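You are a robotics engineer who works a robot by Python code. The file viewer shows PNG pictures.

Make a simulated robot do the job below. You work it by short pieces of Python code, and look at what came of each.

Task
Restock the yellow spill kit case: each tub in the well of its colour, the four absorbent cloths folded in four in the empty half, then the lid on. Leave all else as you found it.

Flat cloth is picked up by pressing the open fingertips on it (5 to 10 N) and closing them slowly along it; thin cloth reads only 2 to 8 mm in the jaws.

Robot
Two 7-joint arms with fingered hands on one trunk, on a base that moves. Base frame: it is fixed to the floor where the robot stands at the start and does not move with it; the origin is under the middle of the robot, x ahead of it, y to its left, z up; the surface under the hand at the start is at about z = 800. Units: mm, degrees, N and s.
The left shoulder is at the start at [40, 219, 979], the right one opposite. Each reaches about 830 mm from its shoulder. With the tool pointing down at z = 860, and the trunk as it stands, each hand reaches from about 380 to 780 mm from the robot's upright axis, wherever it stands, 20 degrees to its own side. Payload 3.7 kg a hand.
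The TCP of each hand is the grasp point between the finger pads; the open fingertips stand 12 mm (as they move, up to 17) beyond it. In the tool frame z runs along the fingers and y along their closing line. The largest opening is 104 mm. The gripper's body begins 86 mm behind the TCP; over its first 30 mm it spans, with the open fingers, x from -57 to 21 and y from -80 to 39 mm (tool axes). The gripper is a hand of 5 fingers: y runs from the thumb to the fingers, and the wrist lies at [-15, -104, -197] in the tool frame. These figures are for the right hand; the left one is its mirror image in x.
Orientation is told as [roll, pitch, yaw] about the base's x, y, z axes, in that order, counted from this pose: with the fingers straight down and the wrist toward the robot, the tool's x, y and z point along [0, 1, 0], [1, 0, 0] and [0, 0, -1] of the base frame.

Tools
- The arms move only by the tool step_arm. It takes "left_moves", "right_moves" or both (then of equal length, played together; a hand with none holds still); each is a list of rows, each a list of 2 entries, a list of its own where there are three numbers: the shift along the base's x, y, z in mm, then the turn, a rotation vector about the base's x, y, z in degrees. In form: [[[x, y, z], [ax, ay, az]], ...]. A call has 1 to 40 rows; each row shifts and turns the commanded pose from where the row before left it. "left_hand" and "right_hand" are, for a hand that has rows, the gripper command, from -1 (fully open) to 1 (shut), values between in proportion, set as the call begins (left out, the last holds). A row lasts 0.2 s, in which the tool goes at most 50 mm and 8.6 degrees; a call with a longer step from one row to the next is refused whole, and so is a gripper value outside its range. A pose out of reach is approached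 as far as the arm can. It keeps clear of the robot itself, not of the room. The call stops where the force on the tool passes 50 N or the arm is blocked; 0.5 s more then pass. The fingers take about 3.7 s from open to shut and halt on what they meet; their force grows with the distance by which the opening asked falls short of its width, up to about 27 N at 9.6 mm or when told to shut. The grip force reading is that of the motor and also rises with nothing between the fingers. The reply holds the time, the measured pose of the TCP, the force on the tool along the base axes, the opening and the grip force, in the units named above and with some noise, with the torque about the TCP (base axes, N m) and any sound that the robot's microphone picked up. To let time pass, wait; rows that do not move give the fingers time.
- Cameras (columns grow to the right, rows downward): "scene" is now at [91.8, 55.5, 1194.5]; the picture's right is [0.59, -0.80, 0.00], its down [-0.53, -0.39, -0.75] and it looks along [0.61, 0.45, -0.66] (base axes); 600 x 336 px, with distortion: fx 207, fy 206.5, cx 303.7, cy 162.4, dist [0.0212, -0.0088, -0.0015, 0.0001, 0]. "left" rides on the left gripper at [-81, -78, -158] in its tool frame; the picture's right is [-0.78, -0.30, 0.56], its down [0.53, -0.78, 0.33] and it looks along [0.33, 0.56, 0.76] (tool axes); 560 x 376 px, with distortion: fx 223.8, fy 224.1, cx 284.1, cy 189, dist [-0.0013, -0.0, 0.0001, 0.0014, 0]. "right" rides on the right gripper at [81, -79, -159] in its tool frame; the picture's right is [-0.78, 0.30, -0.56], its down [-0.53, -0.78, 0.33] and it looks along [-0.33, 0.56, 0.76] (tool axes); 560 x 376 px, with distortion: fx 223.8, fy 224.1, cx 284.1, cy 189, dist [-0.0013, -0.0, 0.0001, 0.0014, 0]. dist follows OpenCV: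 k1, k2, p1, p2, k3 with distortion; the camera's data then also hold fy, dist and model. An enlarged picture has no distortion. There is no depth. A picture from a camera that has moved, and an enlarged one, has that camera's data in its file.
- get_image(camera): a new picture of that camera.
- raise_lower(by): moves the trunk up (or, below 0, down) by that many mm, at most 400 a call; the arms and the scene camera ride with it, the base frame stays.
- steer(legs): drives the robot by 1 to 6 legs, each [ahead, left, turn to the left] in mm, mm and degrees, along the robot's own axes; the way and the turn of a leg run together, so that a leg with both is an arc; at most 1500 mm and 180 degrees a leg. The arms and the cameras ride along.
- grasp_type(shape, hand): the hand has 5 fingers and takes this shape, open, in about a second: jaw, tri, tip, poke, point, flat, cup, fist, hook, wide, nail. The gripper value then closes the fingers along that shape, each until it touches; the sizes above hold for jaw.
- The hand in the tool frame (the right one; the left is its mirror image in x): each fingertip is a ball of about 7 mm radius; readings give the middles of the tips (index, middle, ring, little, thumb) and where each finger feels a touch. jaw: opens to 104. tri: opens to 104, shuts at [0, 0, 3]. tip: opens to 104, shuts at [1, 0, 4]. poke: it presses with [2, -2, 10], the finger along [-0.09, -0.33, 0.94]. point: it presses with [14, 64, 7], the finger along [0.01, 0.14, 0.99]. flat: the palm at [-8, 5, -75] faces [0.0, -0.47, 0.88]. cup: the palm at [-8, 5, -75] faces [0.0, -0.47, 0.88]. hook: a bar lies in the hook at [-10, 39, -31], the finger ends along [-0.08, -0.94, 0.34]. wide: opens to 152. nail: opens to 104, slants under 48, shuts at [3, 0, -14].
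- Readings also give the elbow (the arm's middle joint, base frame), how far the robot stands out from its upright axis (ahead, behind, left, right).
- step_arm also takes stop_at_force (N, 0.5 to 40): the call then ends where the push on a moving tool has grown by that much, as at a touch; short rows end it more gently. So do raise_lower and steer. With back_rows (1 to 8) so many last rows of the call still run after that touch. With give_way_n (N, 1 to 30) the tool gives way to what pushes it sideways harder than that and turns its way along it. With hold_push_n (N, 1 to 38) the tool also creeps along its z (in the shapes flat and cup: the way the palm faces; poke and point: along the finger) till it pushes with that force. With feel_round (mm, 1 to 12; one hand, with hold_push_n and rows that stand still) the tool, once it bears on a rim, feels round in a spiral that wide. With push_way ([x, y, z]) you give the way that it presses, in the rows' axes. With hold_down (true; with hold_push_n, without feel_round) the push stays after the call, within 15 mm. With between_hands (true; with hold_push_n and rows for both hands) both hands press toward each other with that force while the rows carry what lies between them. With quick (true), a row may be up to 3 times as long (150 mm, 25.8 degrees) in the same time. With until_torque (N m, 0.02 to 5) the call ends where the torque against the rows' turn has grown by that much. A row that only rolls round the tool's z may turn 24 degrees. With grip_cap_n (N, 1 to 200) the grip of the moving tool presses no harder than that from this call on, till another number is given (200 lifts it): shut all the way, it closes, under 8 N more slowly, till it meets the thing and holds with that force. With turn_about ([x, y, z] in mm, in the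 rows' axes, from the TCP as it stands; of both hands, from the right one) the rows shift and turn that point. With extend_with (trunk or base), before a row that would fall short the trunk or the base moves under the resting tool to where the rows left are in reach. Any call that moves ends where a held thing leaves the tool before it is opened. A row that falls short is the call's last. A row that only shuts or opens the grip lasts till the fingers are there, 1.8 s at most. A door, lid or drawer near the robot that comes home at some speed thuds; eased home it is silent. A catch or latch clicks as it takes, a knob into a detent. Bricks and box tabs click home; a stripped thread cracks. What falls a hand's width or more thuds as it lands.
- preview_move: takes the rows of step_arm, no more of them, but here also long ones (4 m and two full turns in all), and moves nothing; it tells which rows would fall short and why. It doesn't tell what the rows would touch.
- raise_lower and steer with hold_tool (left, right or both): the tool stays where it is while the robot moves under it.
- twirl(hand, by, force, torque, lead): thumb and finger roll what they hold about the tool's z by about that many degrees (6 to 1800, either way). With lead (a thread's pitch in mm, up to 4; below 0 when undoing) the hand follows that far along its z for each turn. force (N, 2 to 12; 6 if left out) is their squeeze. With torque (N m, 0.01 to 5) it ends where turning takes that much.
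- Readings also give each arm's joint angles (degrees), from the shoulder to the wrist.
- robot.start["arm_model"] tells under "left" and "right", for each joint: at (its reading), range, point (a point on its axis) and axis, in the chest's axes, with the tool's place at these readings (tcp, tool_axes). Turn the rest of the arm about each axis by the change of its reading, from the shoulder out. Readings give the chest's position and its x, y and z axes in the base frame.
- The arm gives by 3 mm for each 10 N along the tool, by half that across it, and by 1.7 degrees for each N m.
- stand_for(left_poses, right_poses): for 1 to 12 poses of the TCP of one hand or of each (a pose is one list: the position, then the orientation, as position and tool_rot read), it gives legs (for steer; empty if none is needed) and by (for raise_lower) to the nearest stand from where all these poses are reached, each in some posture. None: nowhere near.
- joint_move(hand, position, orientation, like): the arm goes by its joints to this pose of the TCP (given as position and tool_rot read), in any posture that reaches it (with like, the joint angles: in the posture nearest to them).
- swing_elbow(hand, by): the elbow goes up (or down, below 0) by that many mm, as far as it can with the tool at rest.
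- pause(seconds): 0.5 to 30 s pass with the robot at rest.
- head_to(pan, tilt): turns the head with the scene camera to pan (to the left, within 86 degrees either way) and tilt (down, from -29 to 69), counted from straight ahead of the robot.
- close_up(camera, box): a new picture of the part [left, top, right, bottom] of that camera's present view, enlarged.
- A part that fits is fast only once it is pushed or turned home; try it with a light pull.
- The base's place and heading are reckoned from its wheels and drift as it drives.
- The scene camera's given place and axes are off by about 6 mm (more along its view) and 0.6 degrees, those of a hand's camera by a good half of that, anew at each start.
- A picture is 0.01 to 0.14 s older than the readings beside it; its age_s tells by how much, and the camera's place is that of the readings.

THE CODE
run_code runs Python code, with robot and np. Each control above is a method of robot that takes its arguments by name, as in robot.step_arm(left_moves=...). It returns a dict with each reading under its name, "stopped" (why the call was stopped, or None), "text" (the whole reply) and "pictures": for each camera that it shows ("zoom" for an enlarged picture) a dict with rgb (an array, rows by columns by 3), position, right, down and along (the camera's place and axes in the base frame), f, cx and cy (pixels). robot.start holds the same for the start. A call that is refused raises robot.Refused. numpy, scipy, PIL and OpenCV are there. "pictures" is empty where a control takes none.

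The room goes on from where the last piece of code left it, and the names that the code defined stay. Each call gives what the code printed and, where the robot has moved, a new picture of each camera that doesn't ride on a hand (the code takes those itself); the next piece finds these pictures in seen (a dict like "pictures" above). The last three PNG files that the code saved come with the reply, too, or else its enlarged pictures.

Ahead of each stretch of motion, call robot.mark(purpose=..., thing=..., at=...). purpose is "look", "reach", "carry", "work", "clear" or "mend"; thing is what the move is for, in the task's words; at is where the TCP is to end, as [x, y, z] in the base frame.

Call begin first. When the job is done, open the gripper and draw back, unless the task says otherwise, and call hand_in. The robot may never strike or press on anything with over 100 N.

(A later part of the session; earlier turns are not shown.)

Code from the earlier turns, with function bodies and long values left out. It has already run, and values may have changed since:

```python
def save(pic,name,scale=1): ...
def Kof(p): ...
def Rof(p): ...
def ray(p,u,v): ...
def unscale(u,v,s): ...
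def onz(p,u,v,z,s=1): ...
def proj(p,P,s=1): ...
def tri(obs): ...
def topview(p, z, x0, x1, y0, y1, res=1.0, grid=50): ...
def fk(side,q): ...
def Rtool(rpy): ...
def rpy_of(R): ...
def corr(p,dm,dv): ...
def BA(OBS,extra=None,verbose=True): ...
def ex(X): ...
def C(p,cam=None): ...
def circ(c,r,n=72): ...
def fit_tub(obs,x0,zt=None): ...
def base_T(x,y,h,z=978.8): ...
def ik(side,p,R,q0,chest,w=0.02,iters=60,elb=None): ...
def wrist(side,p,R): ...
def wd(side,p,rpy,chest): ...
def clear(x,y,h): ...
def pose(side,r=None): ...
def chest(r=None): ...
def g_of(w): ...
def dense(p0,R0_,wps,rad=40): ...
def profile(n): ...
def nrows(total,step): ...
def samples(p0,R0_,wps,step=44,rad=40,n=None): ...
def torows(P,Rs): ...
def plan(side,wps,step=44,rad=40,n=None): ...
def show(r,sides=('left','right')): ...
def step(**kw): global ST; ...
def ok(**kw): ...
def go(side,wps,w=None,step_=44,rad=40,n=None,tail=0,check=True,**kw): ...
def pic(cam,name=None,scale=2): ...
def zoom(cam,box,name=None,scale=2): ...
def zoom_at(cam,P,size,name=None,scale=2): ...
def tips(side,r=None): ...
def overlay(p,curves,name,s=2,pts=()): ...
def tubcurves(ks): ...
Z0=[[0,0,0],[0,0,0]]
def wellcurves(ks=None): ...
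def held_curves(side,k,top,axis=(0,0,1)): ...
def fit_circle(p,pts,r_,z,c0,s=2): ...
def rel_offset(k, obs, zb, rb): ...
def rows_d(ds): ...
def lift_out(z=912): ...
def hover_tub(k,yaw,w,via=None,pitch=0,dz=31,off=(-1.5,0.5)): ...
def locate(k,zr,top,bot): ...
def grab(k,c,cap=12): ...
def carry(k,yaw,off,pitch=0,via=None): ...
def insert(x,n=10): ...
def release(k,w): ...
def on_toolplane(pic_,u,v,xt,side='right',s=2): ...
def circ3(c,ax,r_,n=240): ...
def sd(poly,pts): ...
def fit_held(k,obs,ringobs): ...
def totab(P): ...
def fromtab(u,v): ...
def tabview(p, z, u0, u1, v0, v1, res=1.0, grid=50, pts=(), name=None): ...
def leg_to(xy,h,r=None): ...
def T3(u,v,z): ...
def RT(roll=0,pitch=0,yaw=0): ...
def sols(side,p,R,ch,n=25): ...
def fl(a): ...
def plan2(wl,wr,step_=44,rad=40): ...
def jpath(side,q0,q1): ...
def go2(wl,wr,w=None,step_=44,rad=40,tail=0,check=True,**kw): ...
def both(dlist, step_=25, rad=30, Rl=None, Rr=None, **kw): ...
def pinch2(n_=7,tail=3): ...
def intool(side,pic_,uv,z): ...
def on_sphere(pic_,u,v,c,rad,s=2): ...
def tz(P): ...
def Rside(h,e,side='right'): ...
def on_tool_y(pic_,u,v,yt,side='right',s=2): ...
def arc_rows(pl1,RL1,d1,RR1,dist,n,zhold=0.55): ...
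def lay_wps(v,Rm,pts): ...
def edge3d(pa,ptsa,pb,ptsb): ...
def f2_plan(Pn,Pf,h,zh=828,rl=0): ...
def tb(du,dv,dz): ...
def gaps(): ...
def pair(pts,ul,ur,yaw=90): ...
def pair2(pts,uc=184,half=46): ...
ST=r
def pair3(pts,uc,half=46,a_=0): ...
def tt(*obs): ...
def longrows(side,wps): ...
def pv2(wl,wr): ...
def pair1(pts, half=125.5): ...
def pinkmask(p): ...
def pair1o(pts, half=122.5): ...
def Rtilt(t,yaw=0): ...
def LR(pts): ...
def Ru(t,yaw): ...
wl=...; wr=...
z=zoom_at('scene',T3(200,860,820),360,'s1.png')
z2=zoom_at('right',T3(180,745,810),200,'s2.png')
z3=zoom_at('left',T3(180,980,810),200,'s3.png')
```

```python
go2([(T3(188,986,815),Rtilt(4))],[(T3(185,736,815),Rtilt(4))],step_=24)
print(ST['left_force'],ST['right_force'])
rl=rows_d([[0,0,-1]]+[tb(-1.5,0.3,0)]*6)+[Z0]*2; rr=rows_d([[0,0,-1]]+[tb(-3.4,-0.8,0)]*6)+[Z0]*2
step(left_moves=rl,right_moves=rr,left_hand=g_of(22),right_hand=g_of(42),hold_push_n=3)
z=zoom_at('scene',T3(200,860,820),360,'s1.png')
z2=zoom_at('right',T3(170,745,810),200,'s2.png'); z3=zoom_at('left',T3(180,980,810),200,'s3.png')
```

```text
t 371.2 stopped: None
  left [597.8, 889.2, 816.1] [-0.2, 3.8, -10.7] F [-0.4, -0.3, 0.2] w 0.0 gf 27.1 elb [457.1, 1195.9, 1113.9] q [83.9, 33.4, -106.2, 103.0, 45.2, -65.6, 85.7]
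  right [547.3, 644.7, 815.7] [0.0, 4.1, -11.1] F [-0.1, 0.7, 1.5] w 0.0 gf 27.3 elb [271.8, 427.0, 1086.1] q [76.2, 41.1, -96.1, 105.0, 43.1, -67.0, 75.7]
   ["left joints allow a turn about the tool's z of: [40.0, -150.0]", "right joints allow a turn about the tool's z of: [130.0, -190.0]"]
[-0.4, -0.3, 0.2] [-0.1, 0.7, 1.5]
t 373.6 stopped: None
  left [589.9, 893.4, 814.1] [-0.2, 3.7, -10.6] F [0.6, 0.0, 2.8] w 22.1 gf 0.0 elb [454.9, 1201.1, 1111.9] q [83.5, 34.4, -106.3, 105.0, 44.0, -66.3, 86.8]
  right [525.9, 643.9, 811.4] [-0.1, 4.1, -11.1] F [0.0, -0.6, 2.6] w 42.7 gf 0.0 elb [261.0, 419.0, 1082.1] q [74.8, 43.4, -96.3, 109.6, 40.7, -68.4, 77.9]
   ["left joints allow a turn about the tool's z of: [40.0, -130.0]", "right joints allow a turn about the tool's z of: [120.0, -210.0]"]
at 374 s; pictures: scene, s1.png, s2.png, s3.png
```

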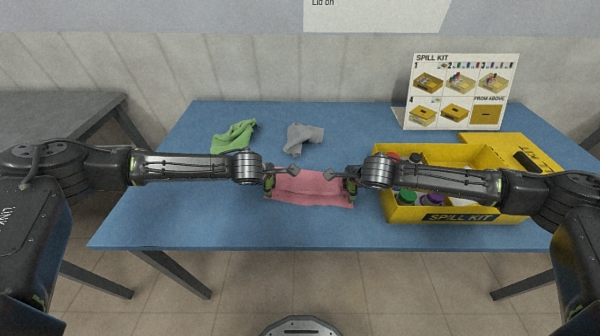

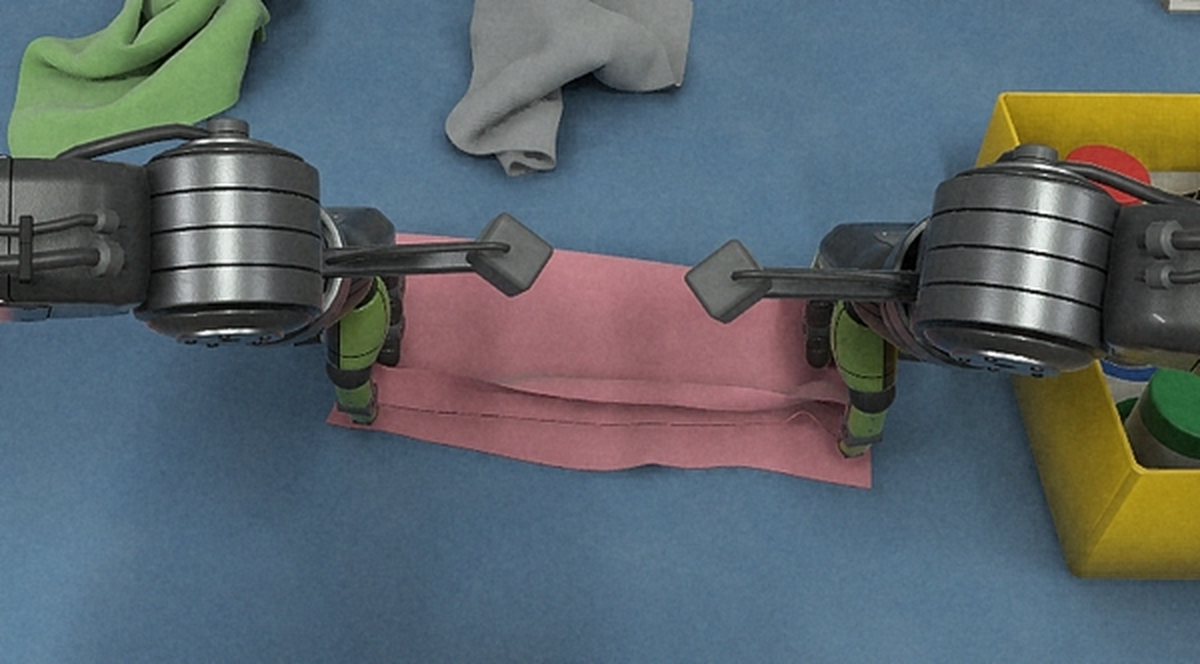

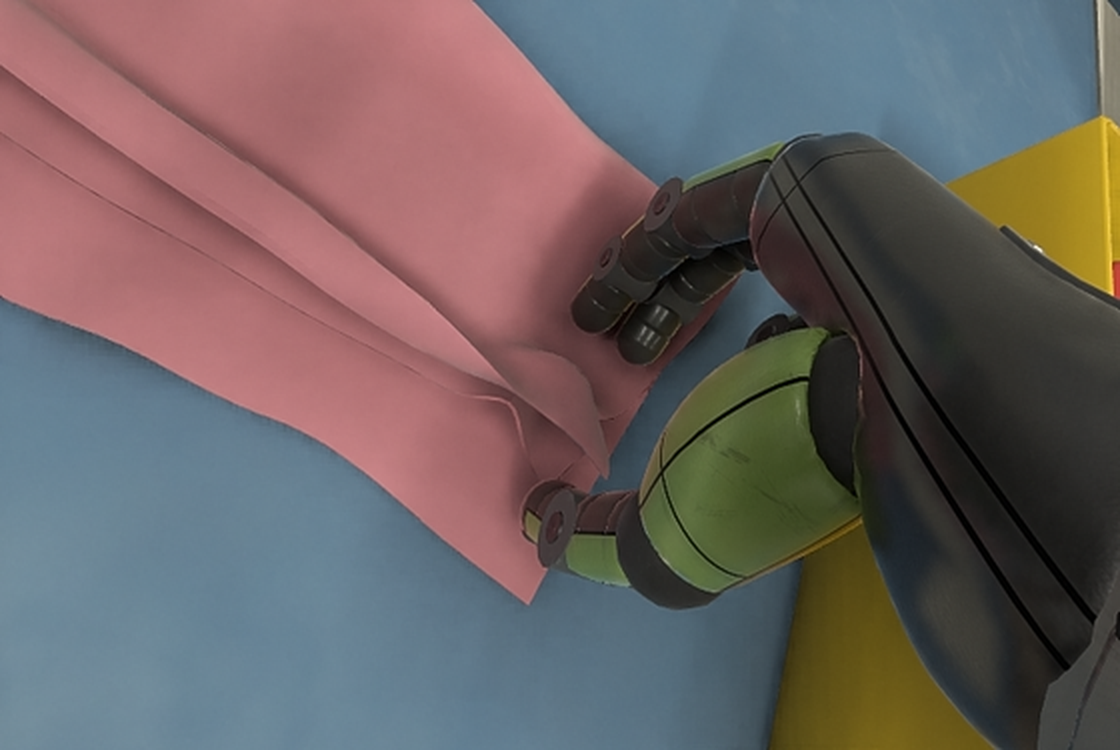

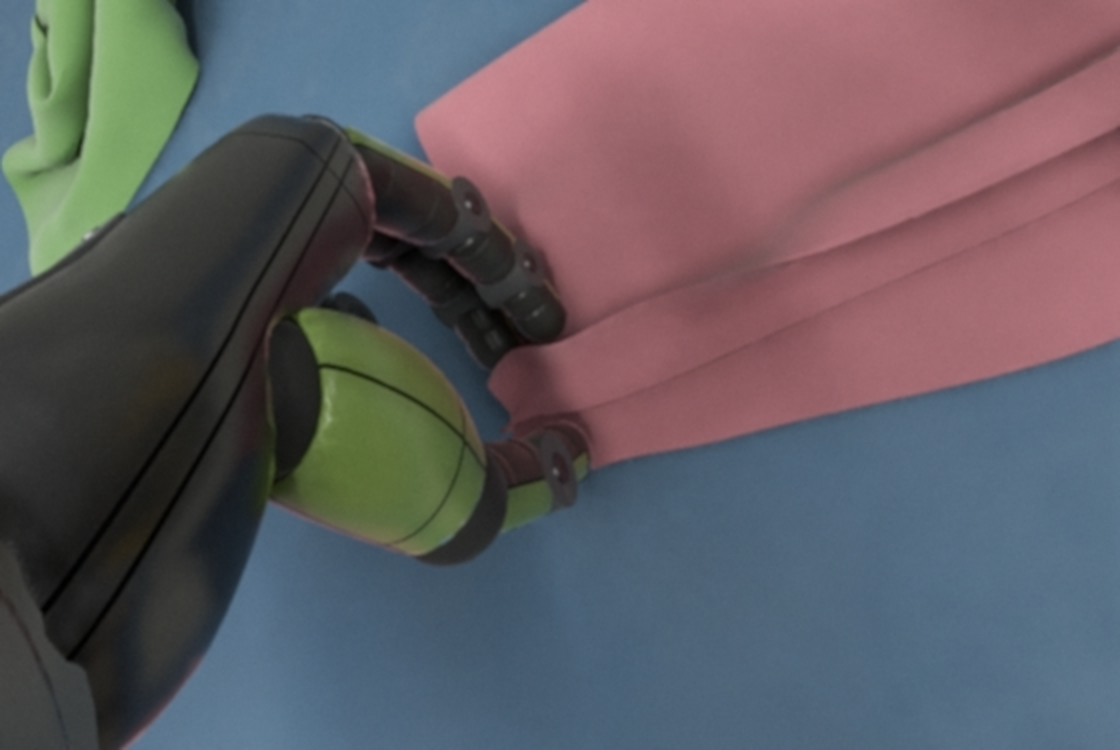

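```python
Rl=RT(0,0,-96)
robot.mark(purpose='reach',thing='pink cloth',at=T3(219,958,828).tolist())
wl=[(T3(182,987,850),Rtilt(2)),(T3(205,970,880),RT(0,0,-50)),(T3(219,958,865),Rl),(T3(219,958,832),Rl)]
wr=[(T3(165,733,850),Rtilt(2)),(T3(175,715,920),RT(0,0,15)),(T3(190,660,990),RT(0,0,50))]
go2(wl,wr,w=48,step_=40,rad=30,tail=1)
z=zoom_at('scene',T3(200,860,820),360,'s1.png')
z3=zoom_at('left',T3(220,970,805),210,'s3.png')
im=tabview(C(z),802,90,310,690,1030,0.33,20,name='s2.png')
```

```text
t 378.3 stopped: None
  left [622.2, 856.3, 829.9] [0.0, 0.2, -106.9] F [-0.4, 0.2, -0.3] w 49.4 gf 0.0 elb [463.1, 1158.0, 1088.0] q [78.3, 26.4, -92.1, 63.8, 118.6, -61.7, -69.5]
  right [538.0, 568.8, 988.4] [0.3, -0.1, 39.2] F [-0.1, 0.0, -0.1] w 48.9 gf 0.2 elb [197.8, 373.0, 1152.0] q [90.4, 58.7, -83.4, 98.0, 99.1, -60.5, -12.8]
   ["left joints allow a turn about the tool's z of: [40.0, -40.0]", "right joints allow a turn about the tool's z of: [200.0, -140.0]"]
at 378 s; pictures: scene, s1.png, s3.png, s2.png
```

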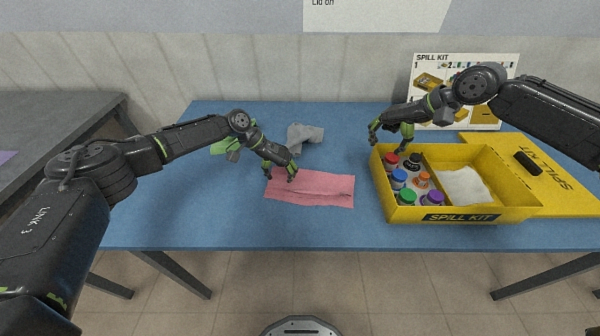

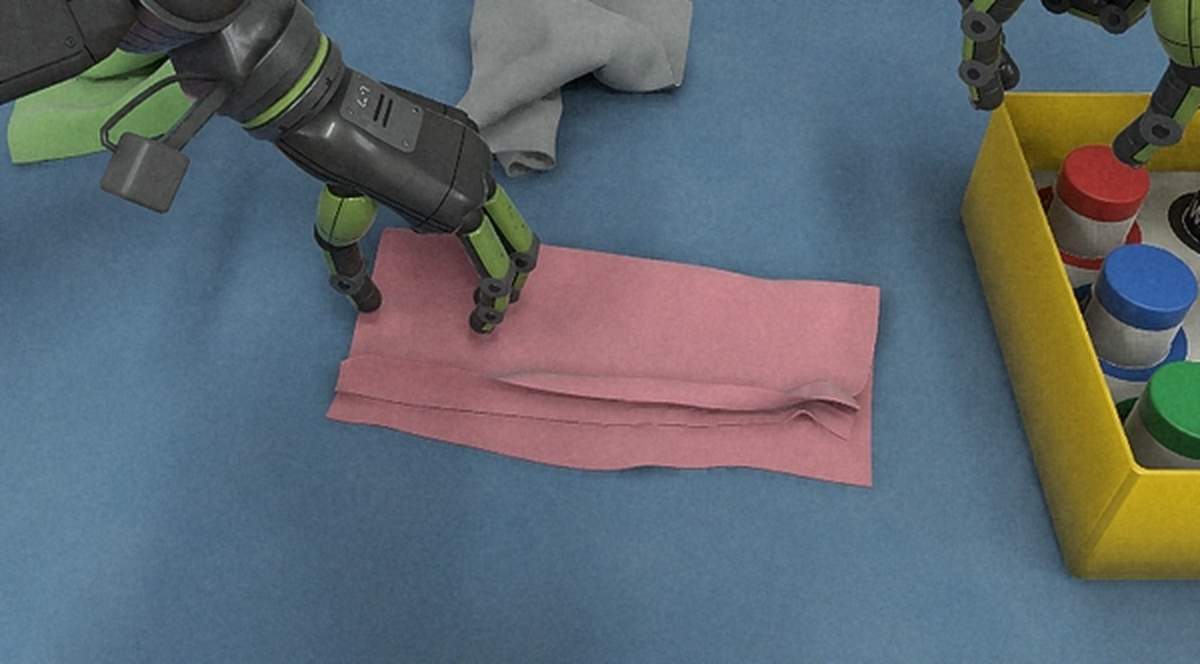

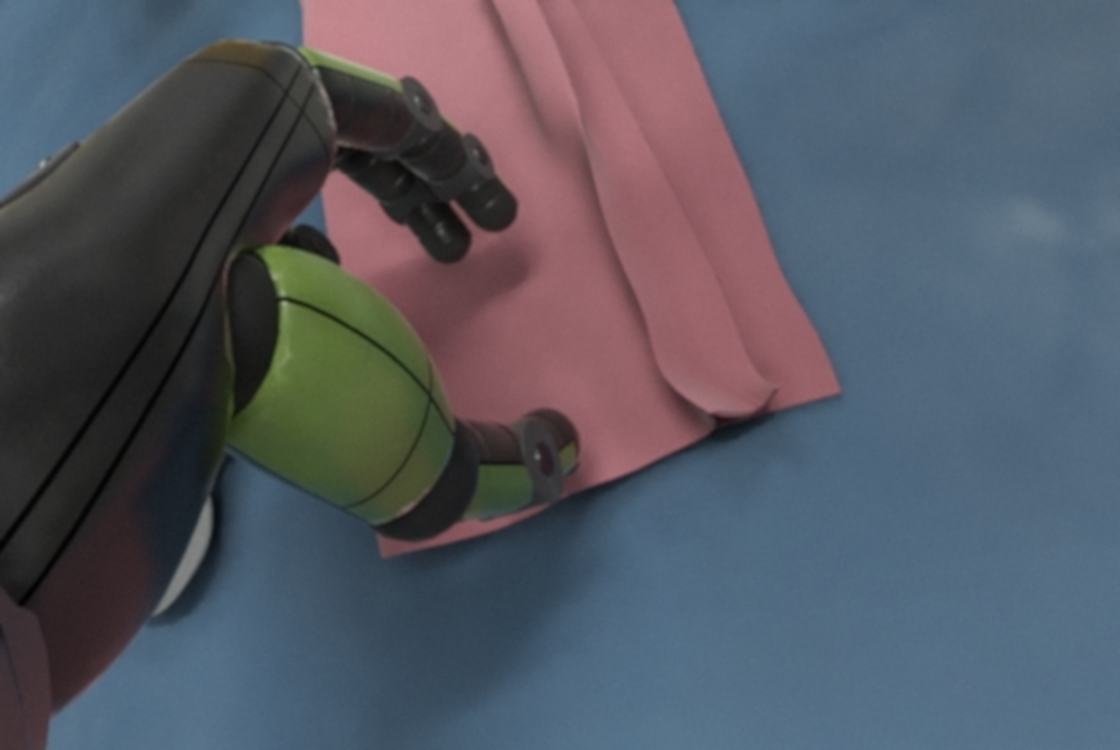

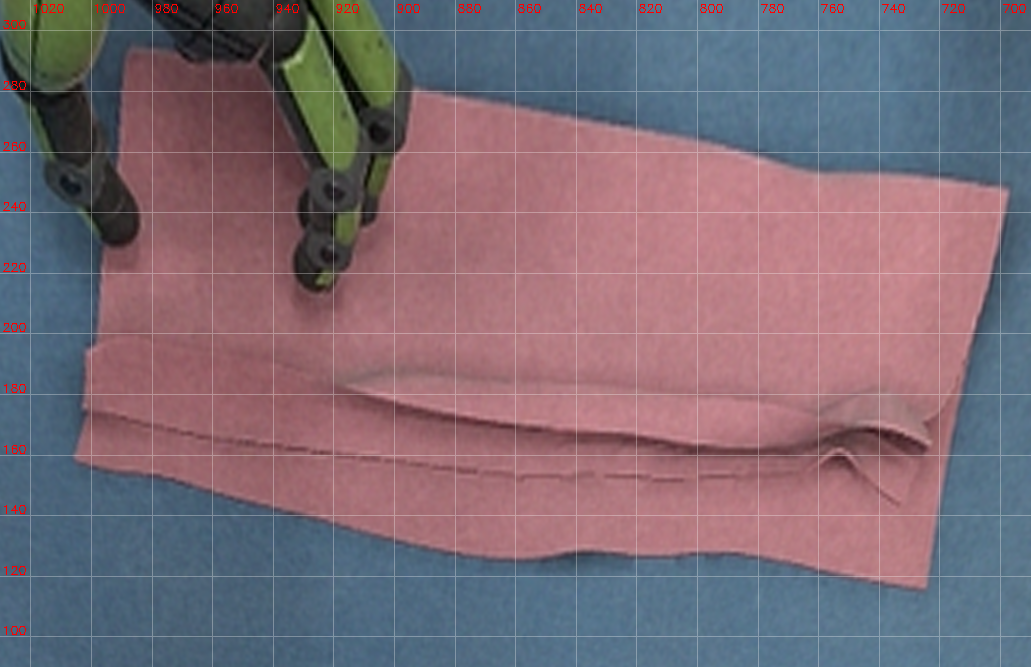

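```python
robot.mark(purpose='work',thing='pink cloth',at=T3(219,953,812).tolist())
go('left',[(T3(219,953,823),RT(0,0,-98))],step_=20)
step(left_moves=rows_d([[0,0,-6],[0,0,-3]])+[Z0]*4,hold_push_n=8)
step(left_moves=[Z0]*4,left_hand=1,hold_push_n=8)
gaps()
z=zoom_at('scene',T3(200,860,820),360,'s1.png')
z3=zoom_at('left',T3(220,960,805),210,'s3.png')
```

```text
t 379.0 stopped: None
  left [621.6, 851.9, 822.6] [-0.1, 0.0, -109.1] F [-0.2, 0.2, -0.3] w 49.4 gf 0.0 elb [464.0, 1150.0, 1083.1] q [77.3, 24.8, -91.6, 61.4, 118.9, -63.1, -72.5]
   ["left joints allow a turn about the tool's z of: [40.0, -40.0]"]
t 380.7 stopped: None
  left [621.9, 851.4, 812.3] [0.1, 0.1, -109.0] F [-0.6, 0.6, 7.6] w 40.5 gf 1.0 elb [463.1, 1146.0, 1076.0] q [76.0, 24.1, -91.1, 60.0, 118.3, -62.6, -73.5]
   ["left joints allow a turn about the tool's z of: [40.0, -40.0]"]
t 382.8 stopped: None
  left [621.3, 850.8, 812.2] [0.0, -0.5, -109.0] F [-0.4, 0.7, 8.8] w 6.8 gf 27.0 elb [462.9, 1146.1, 1074.0] q [75.7, 24.0, -90.7, 59.5, 118.6, -62.9, -74.0]
   ["left joints allow a turn about the tool's z of: [40.0, -40.0]"]
{'left': (np.float64(12.0), 27.0, [[-6.9, 12.0, 3.8], [8.3, 6.5, 2.9], [-2.7, -2.8, -1.7]]), 'right': (np.float64(64.2), 0.1, [[9.2, 31.1, 3.5], [-8.0, 32.0, 3.1], [0.6, -32.6, 2.9]])}
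at 383 s; pictures: scene, s1.png, s3.png
```

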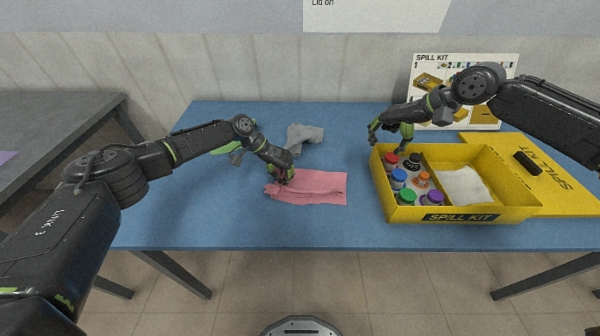

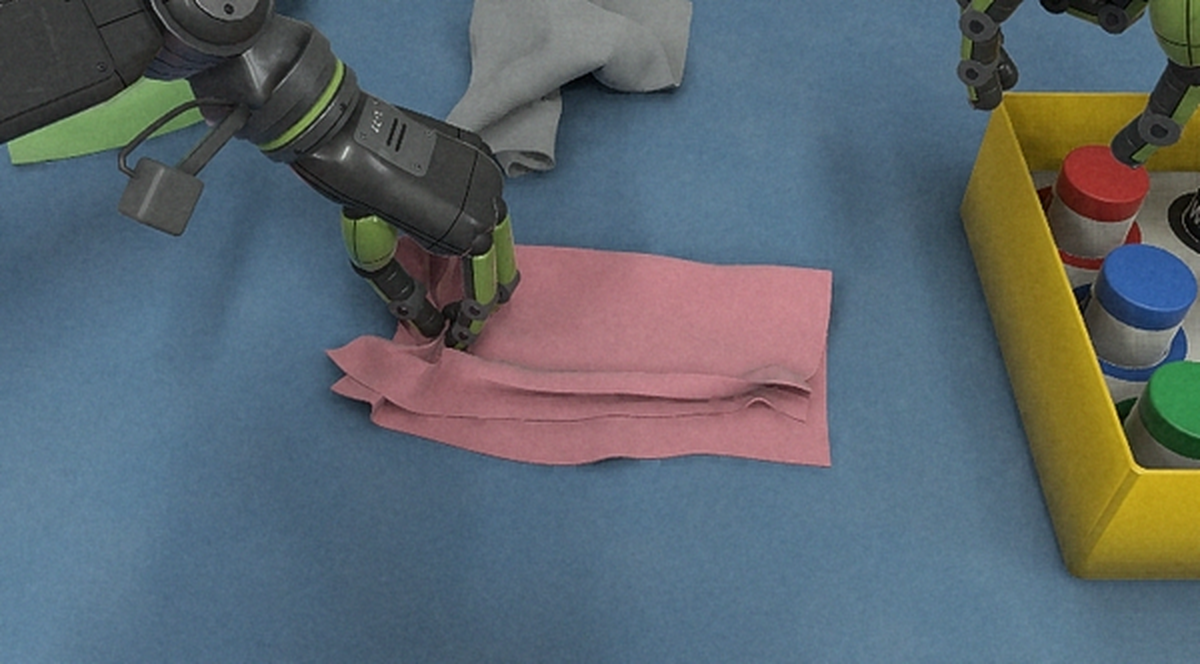

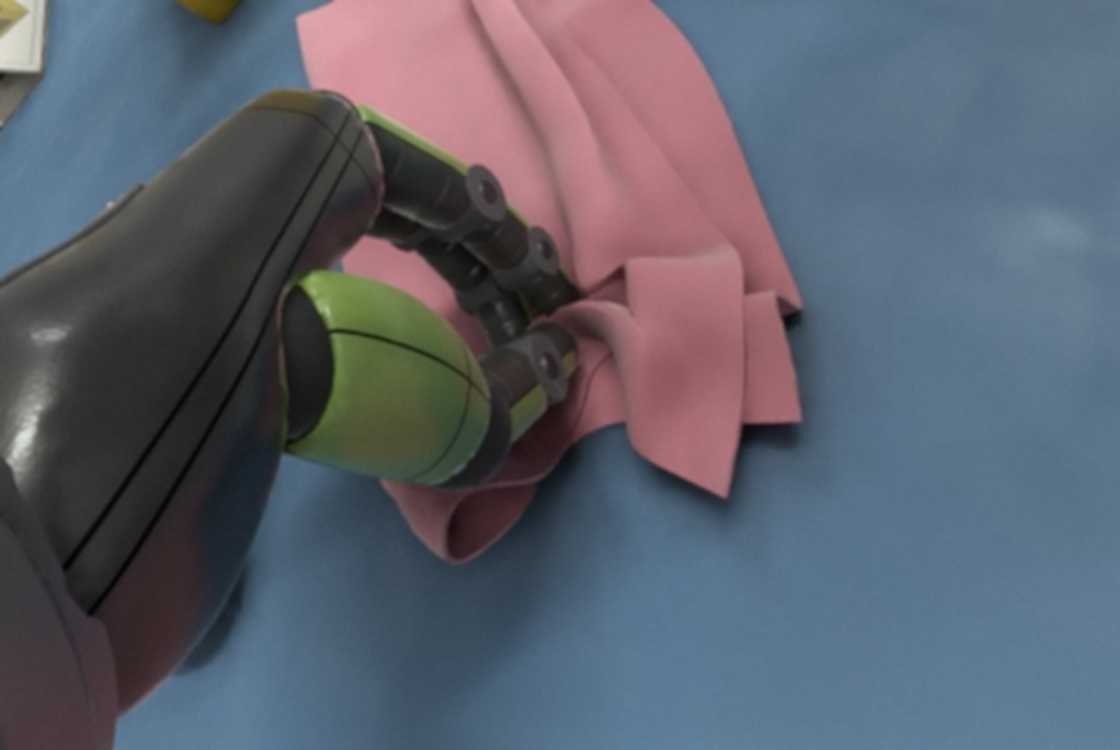

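```python
go('left',[(T3(217,950,850),None),(T3(210,940,905),RT(0,0,-96))],step_=20,rad=20,tail=1)
gaps()
z=zoom_at('scene',T3(200,880,850),340,'s1.png')
z3=zoom_at('left',T3(210,940,870),230,'s3.png')
z2=zoom_at('right',T3(200,880,850),300,'s2.png')
```

```text
t 384.9 stopped: None
  left [609.9, 841.7, 899.6] [0.0, 0.4, -106.6] F [-0.3, 0.0, -0.7] w 0.0 gf 26.8 elb [466.9, 1165.0, 1122.1] q [85.1, 27.8, -90.8, 71.1, 118.1, -64.5, -60.2]
   ["left joints allow a turn about the tool's z of: [60.0, -230.0]"]
{'left': (np.float64(-17.5), 26.8, [[-9.6, -1.1, 1.1], [9.6, -6.9, -2.8], [-2.4, 13.5, -6.7]]), 'right': (np.float64(64.2), 0.2, [[9.2, 31.1, 3.5], [-8.0, 32.0, 3.1], [0.6, -32.6, 2.9]])}
at 385 s; pictures: scene, s1.png, s3.png, s2.png
```

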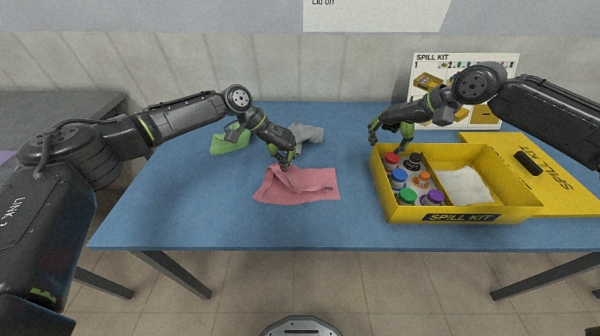

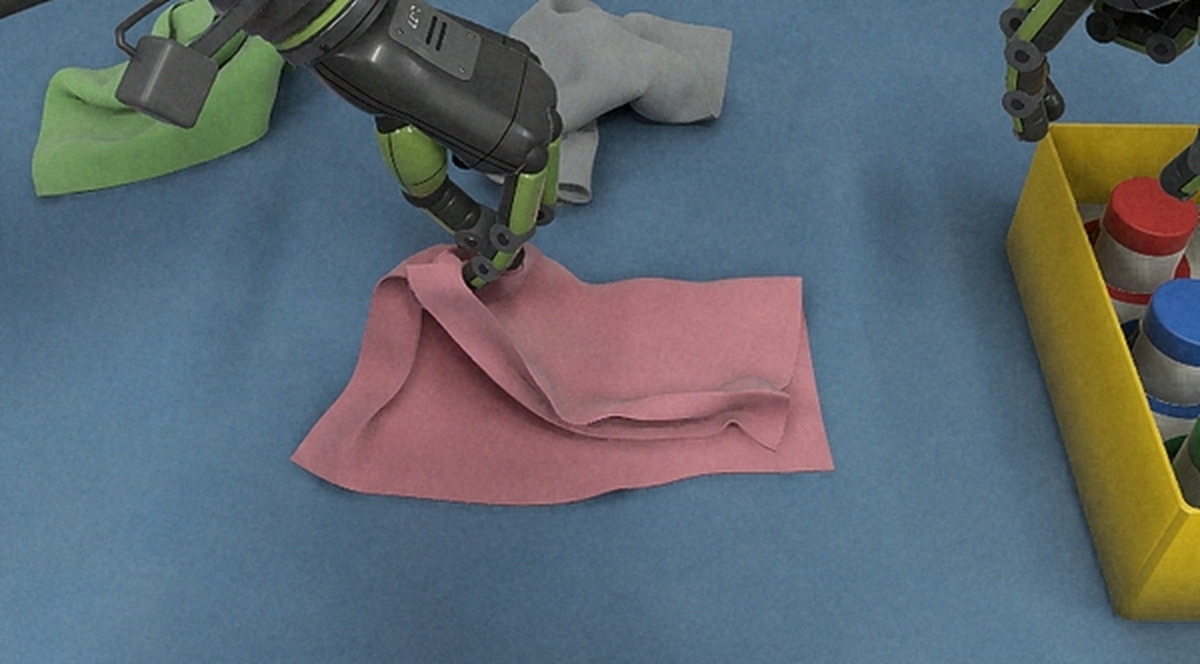

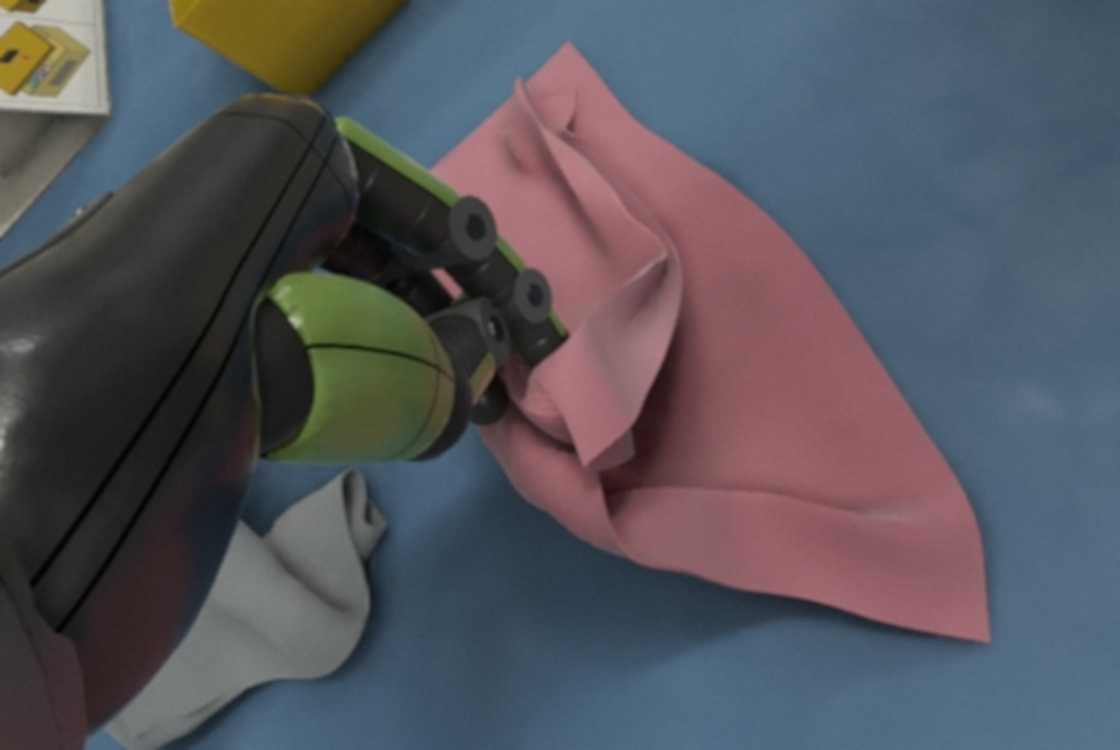

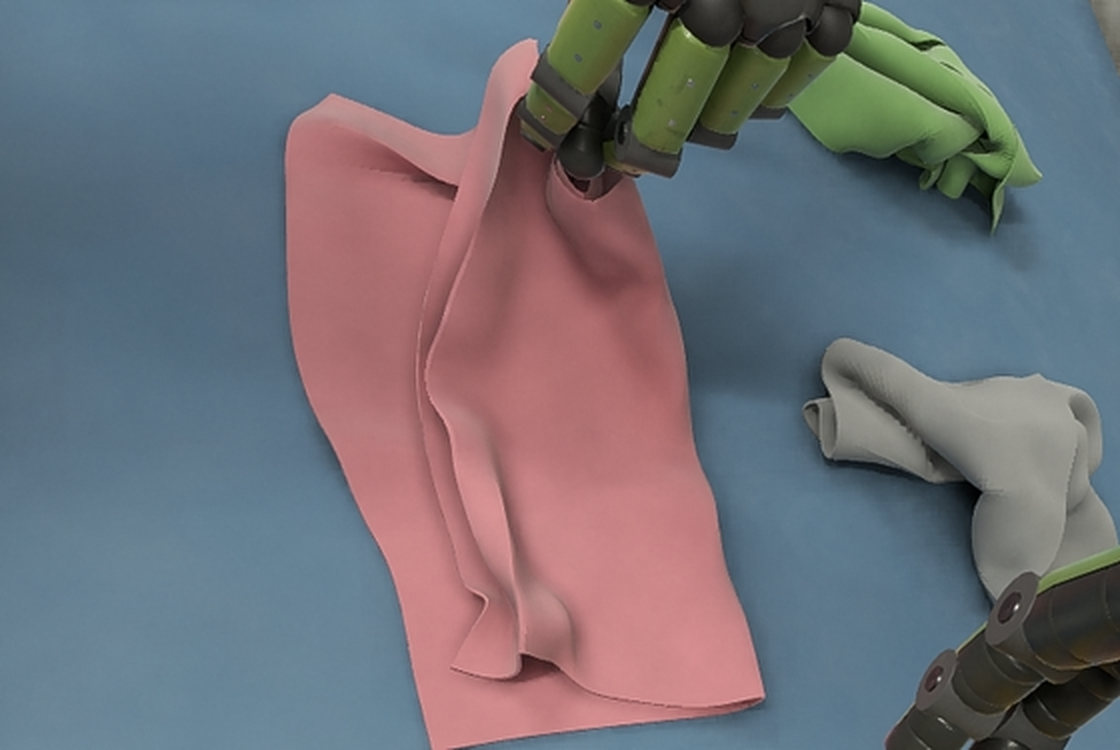

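```python
im=tabview(C(z),802,70,310,690,1050,0.35,20,name='s1.png')
tt((z,408,265),(z3,583,465)); tt((z,291,460),(z3,990,641),(z2,331,94)); tt((z,375,290),(z3,628,557))
print(tz(pose('left')[0]))
zz=zoom_at('scene',pose('left')[0],130,'s2.png')
```

```text
[206. 974. 894.] [0.4, 0.4] in right tool [188. 251.  95.]
[ 158. 1042.  798.] [2.4, 4.3, 4.5] in right tool [269. 272. 192.]
[216. 993. 867.] [2.4, 2.4] in right tool [193. 272. 123.]
[209.3 941.1 899.6]
at 385 s; pictures: s1.png, s2.png
```

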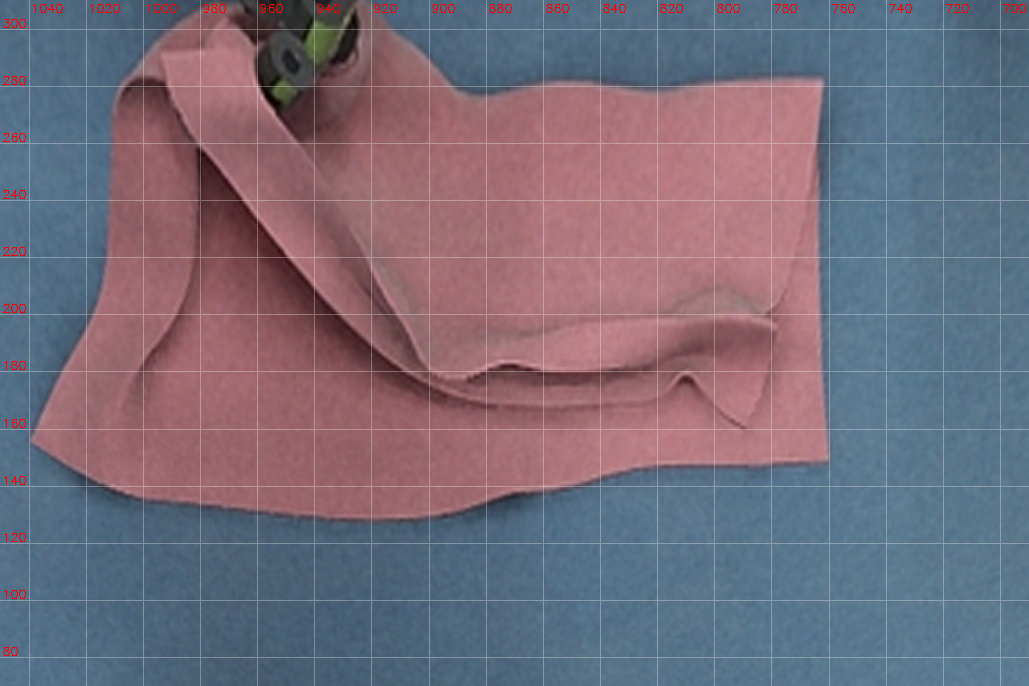

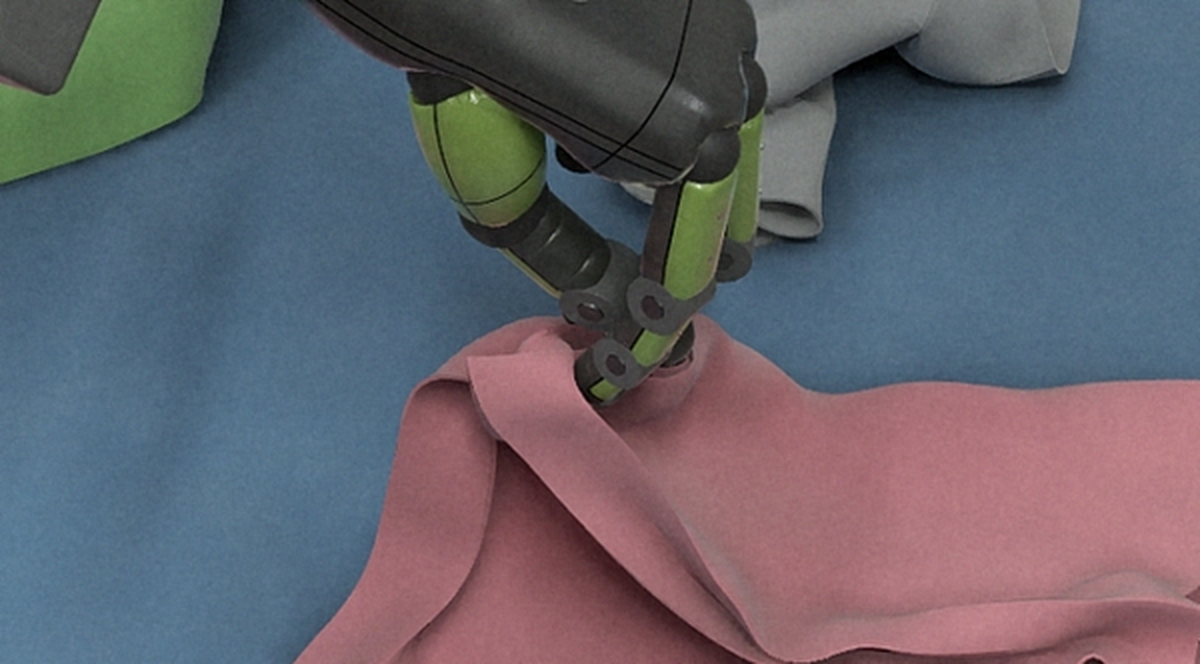

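```python
Rl=RT(0,0,-92)
robot.mark(purpose='mend',thing='pink cloth',at=T3(205,1040,826).tolist())
go('left',[(T3(207,985,885),Rl),(T3(205,1025,855),Rl),(T3(205,1042,836),Rl)],step_=16,rad=20,tail=1)
gaps()
z=zoom_at('scene',T3(200,920,820),360,'s1.png')
z3=zoom_at('left',T3(205,1020,810),230,'s3.png')
z2=zoom_at('right',T3(200,920,820),330,'s2.png')
```

```text
t 387.6 stopped: None
  left [625.5, 942.8, 835.1] [0.0, -0.1, -102.8] F [-0.4, 0.0, -0.2] w 0.0 gf 26.6 elb [440.9, 1228.1, 1091.1] q [77.3, 39.6, -90.0, 71.6, 118.6, -62.8, -70.8]
   ["left joints allow a turn about the tool's z of: [100.0, -40.0]"]
{'left': (np.float64(-19.6), 26.6, [[-9.6, -1.1, 1.1], [9.6, -6.9, -2.8], [-1.6, 15.6, -6.2]]), 'right': (np.float64(64.2), 0.0, [[9.2, 31.1, 3.5], [-8.0, 32.0, 3.1], [0.6, -32.6, 2.9]])}
at 388 s; pictures: scene, s1.png, s3.png, s2.png
```

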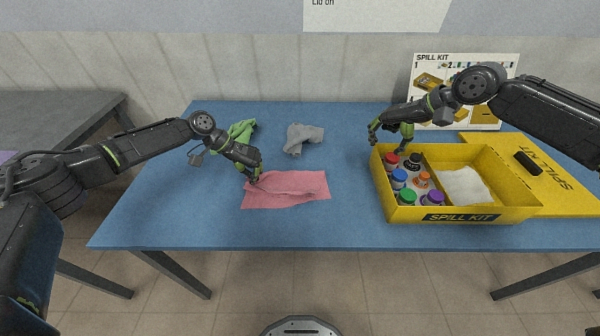

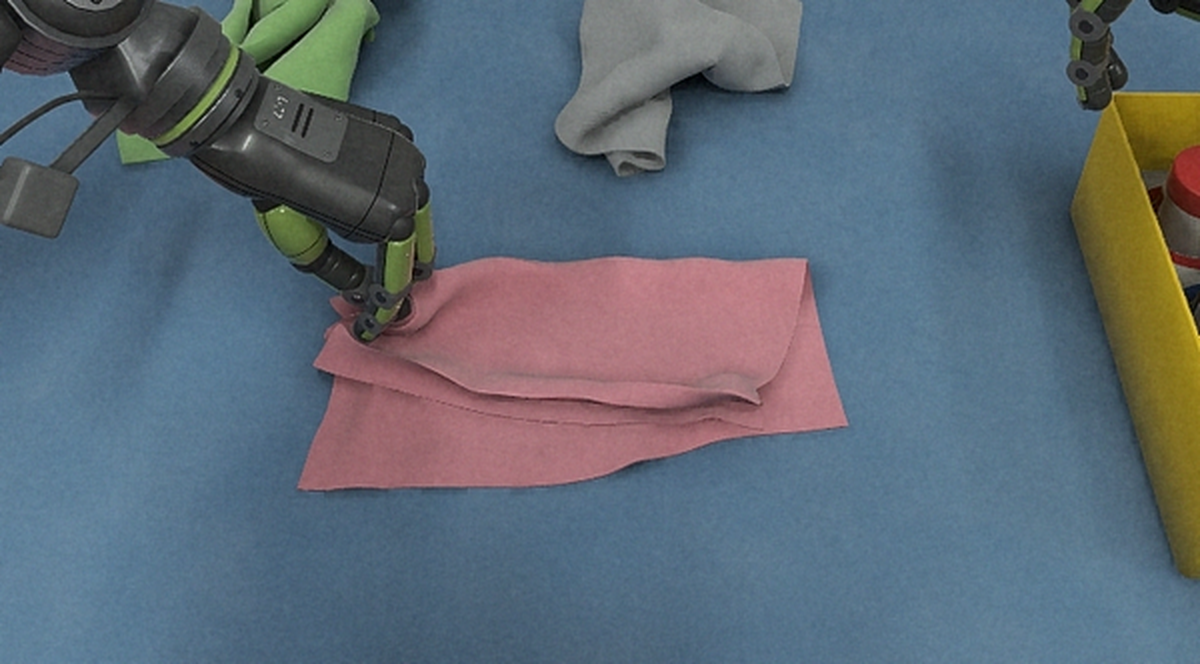

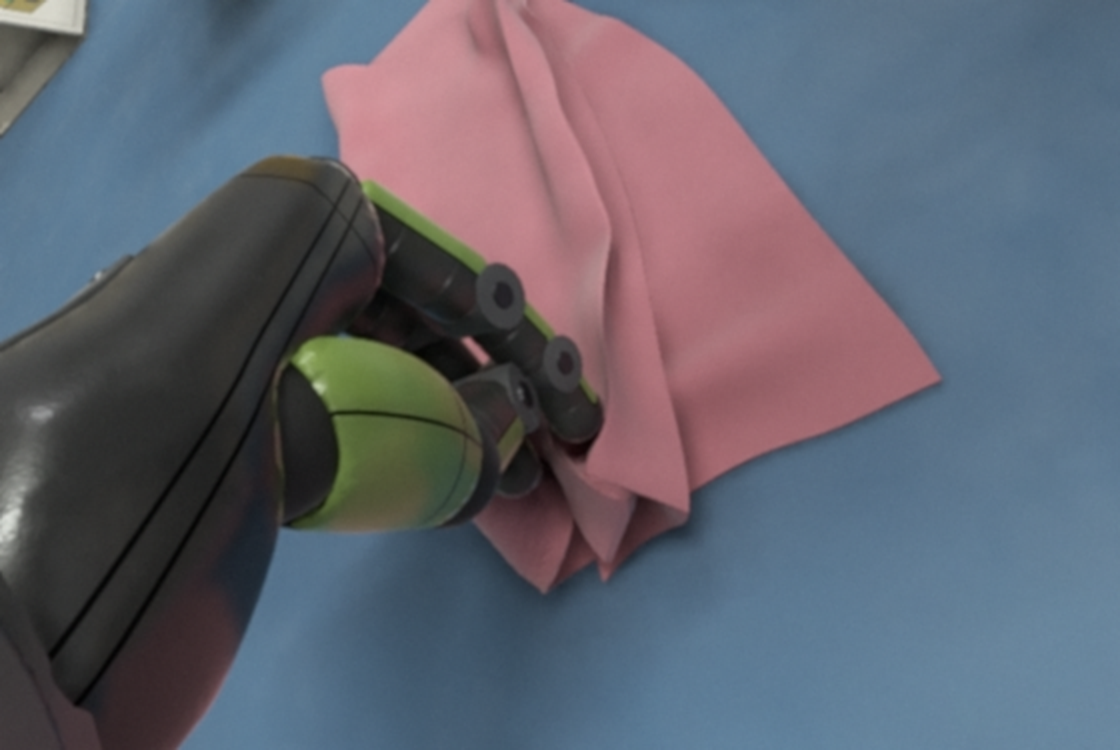

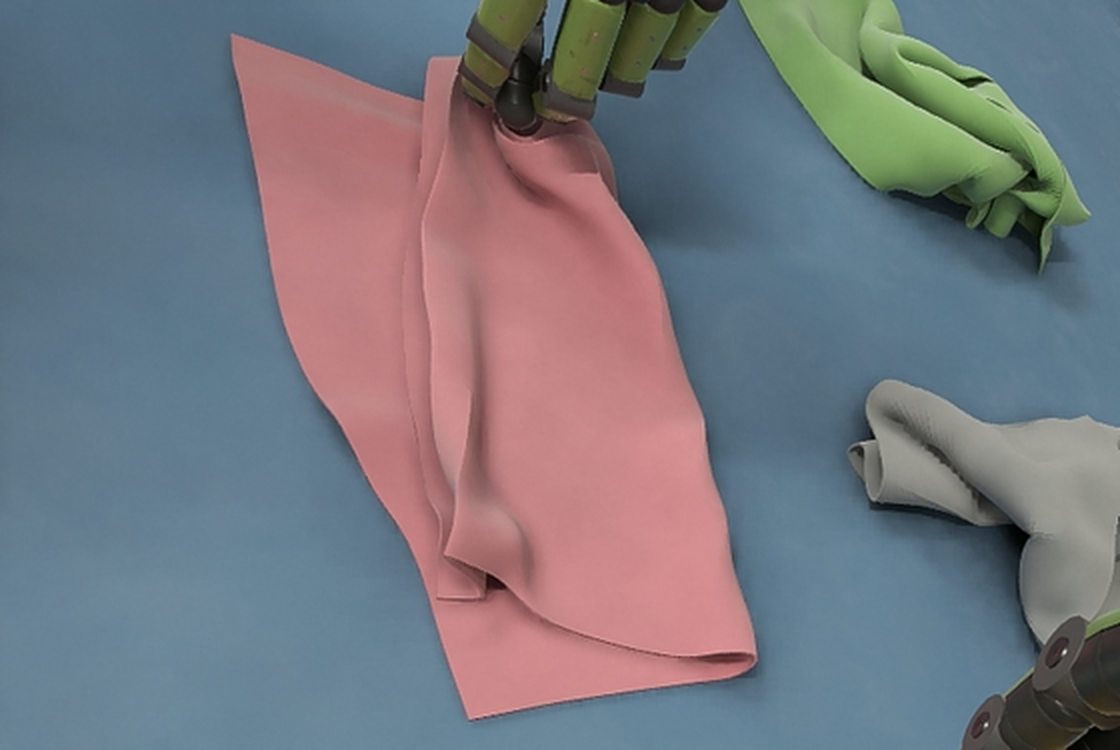

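```python
for nm,(p,u,v) in dict(BL=(z,298,489),BLh=(z3,942,379),BLr=(z2,233,35),e1=(z,360,488),e2=(z,480,487),BR=(z,848,427),BRr=(z2,469,719),e3=(z,790,432),side=(z,825,345),TR=(z,762,430),Tside=(z,780,365),sL=(z,332,385)).items(): print(nm,tz(onz(C(p),u,v,800,2)).round(0))
```

```text
BL [ 116. 1069.  800.]
BLh [ 120. 1073.  800.]
BLr [ 112. 1071.  800.]
e1 [ 116. 1038.  800.]
e2 [117. 978. 800.]
BR [153. 788. 800.]
BRr [150. 789. 800.]
e3 [150. 819. 800.]
side [207. 796. 800.]
TR [151. 834. 800.]
Tside [193. 821. 800.]
sL [ 180. 1064.  800.]
at 388 s; pictures: none, as the robot has not moved
```

```python
robot.mark(purpose='mend',thing='pink cloth',at=T3(262,1085,850).tolist())
a=plan2([(T3(225,1055,865),RT(0,0,-88)),(T3(258,1080,868),RT(0,0,-82)),(T3(272,1090,845),RT(0,0,-80))],[(T3(190,770,930),RT(0,0,10)),(T3(195,815,870),RT(0,0,0))],30,25)
assert ok(**a); step(**a,right_hand=g_of(40))
step(left_moves=[Z0]*4,left_hand=g_of(40))
z=zoom_at('scene',T3(200,950,820),380,'s1.png')
z2=zoom_at('right',T3(190,840,800),220,'s2.png')
z3=zoom_at('left',T3(190,1060,800),260,'s3.png')
```

```text
t 388.7 stopped: stopped in row 4 (left hand): the held thing left the tool; the commanded pose is now the measured one
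  left [640.6, 948.9, 855.5] [-0.2, -0.1, -100.0] F [-0.5, 0.3, -0.3] w 0.0 gf 24.7 elb [442.1, 1227.0, 1099.9] q [79.1, 39.6, -89.0, 69.6, 118.8, -64.5, -68.8]
  right [544.6, 605.1, 969.6] [0.1, 0.1, 26.2] F [-0.6, 0.3, 0.3] w 40.0 gf 0.1 elb [213.1, 380.1, 1151.1] q [90.5, 55.7, -86.7, 105.3, 82.7, -57.3, 14.3]
   ["left joints allow a turn about the tool's z of: [70.0, -230.0]", "right joints allow a turn about the tool's z of: [170.0, -160.0]", 'stopped in row 4 (left hand): the held thing left the tool; the commanded pose is now the measured one']
t 390.6 stopped: None
  left [640.3, 948.5, 855.4] [-0.2, 0.0, -100.1] F [-0.5, 0.3, -0.2] w 37.8 gf 0.1 elb [442.1, 1227.0, 1099.9] q [79.1, 39.6, -89.0, 69.6, 118.8, -64.5, -68.8]
   ["left joints allow a turn about the tool's z of: [70.0, -230.0]"]
at 391 s; pictures: scene, s1.png, s2.png, s3.png
```

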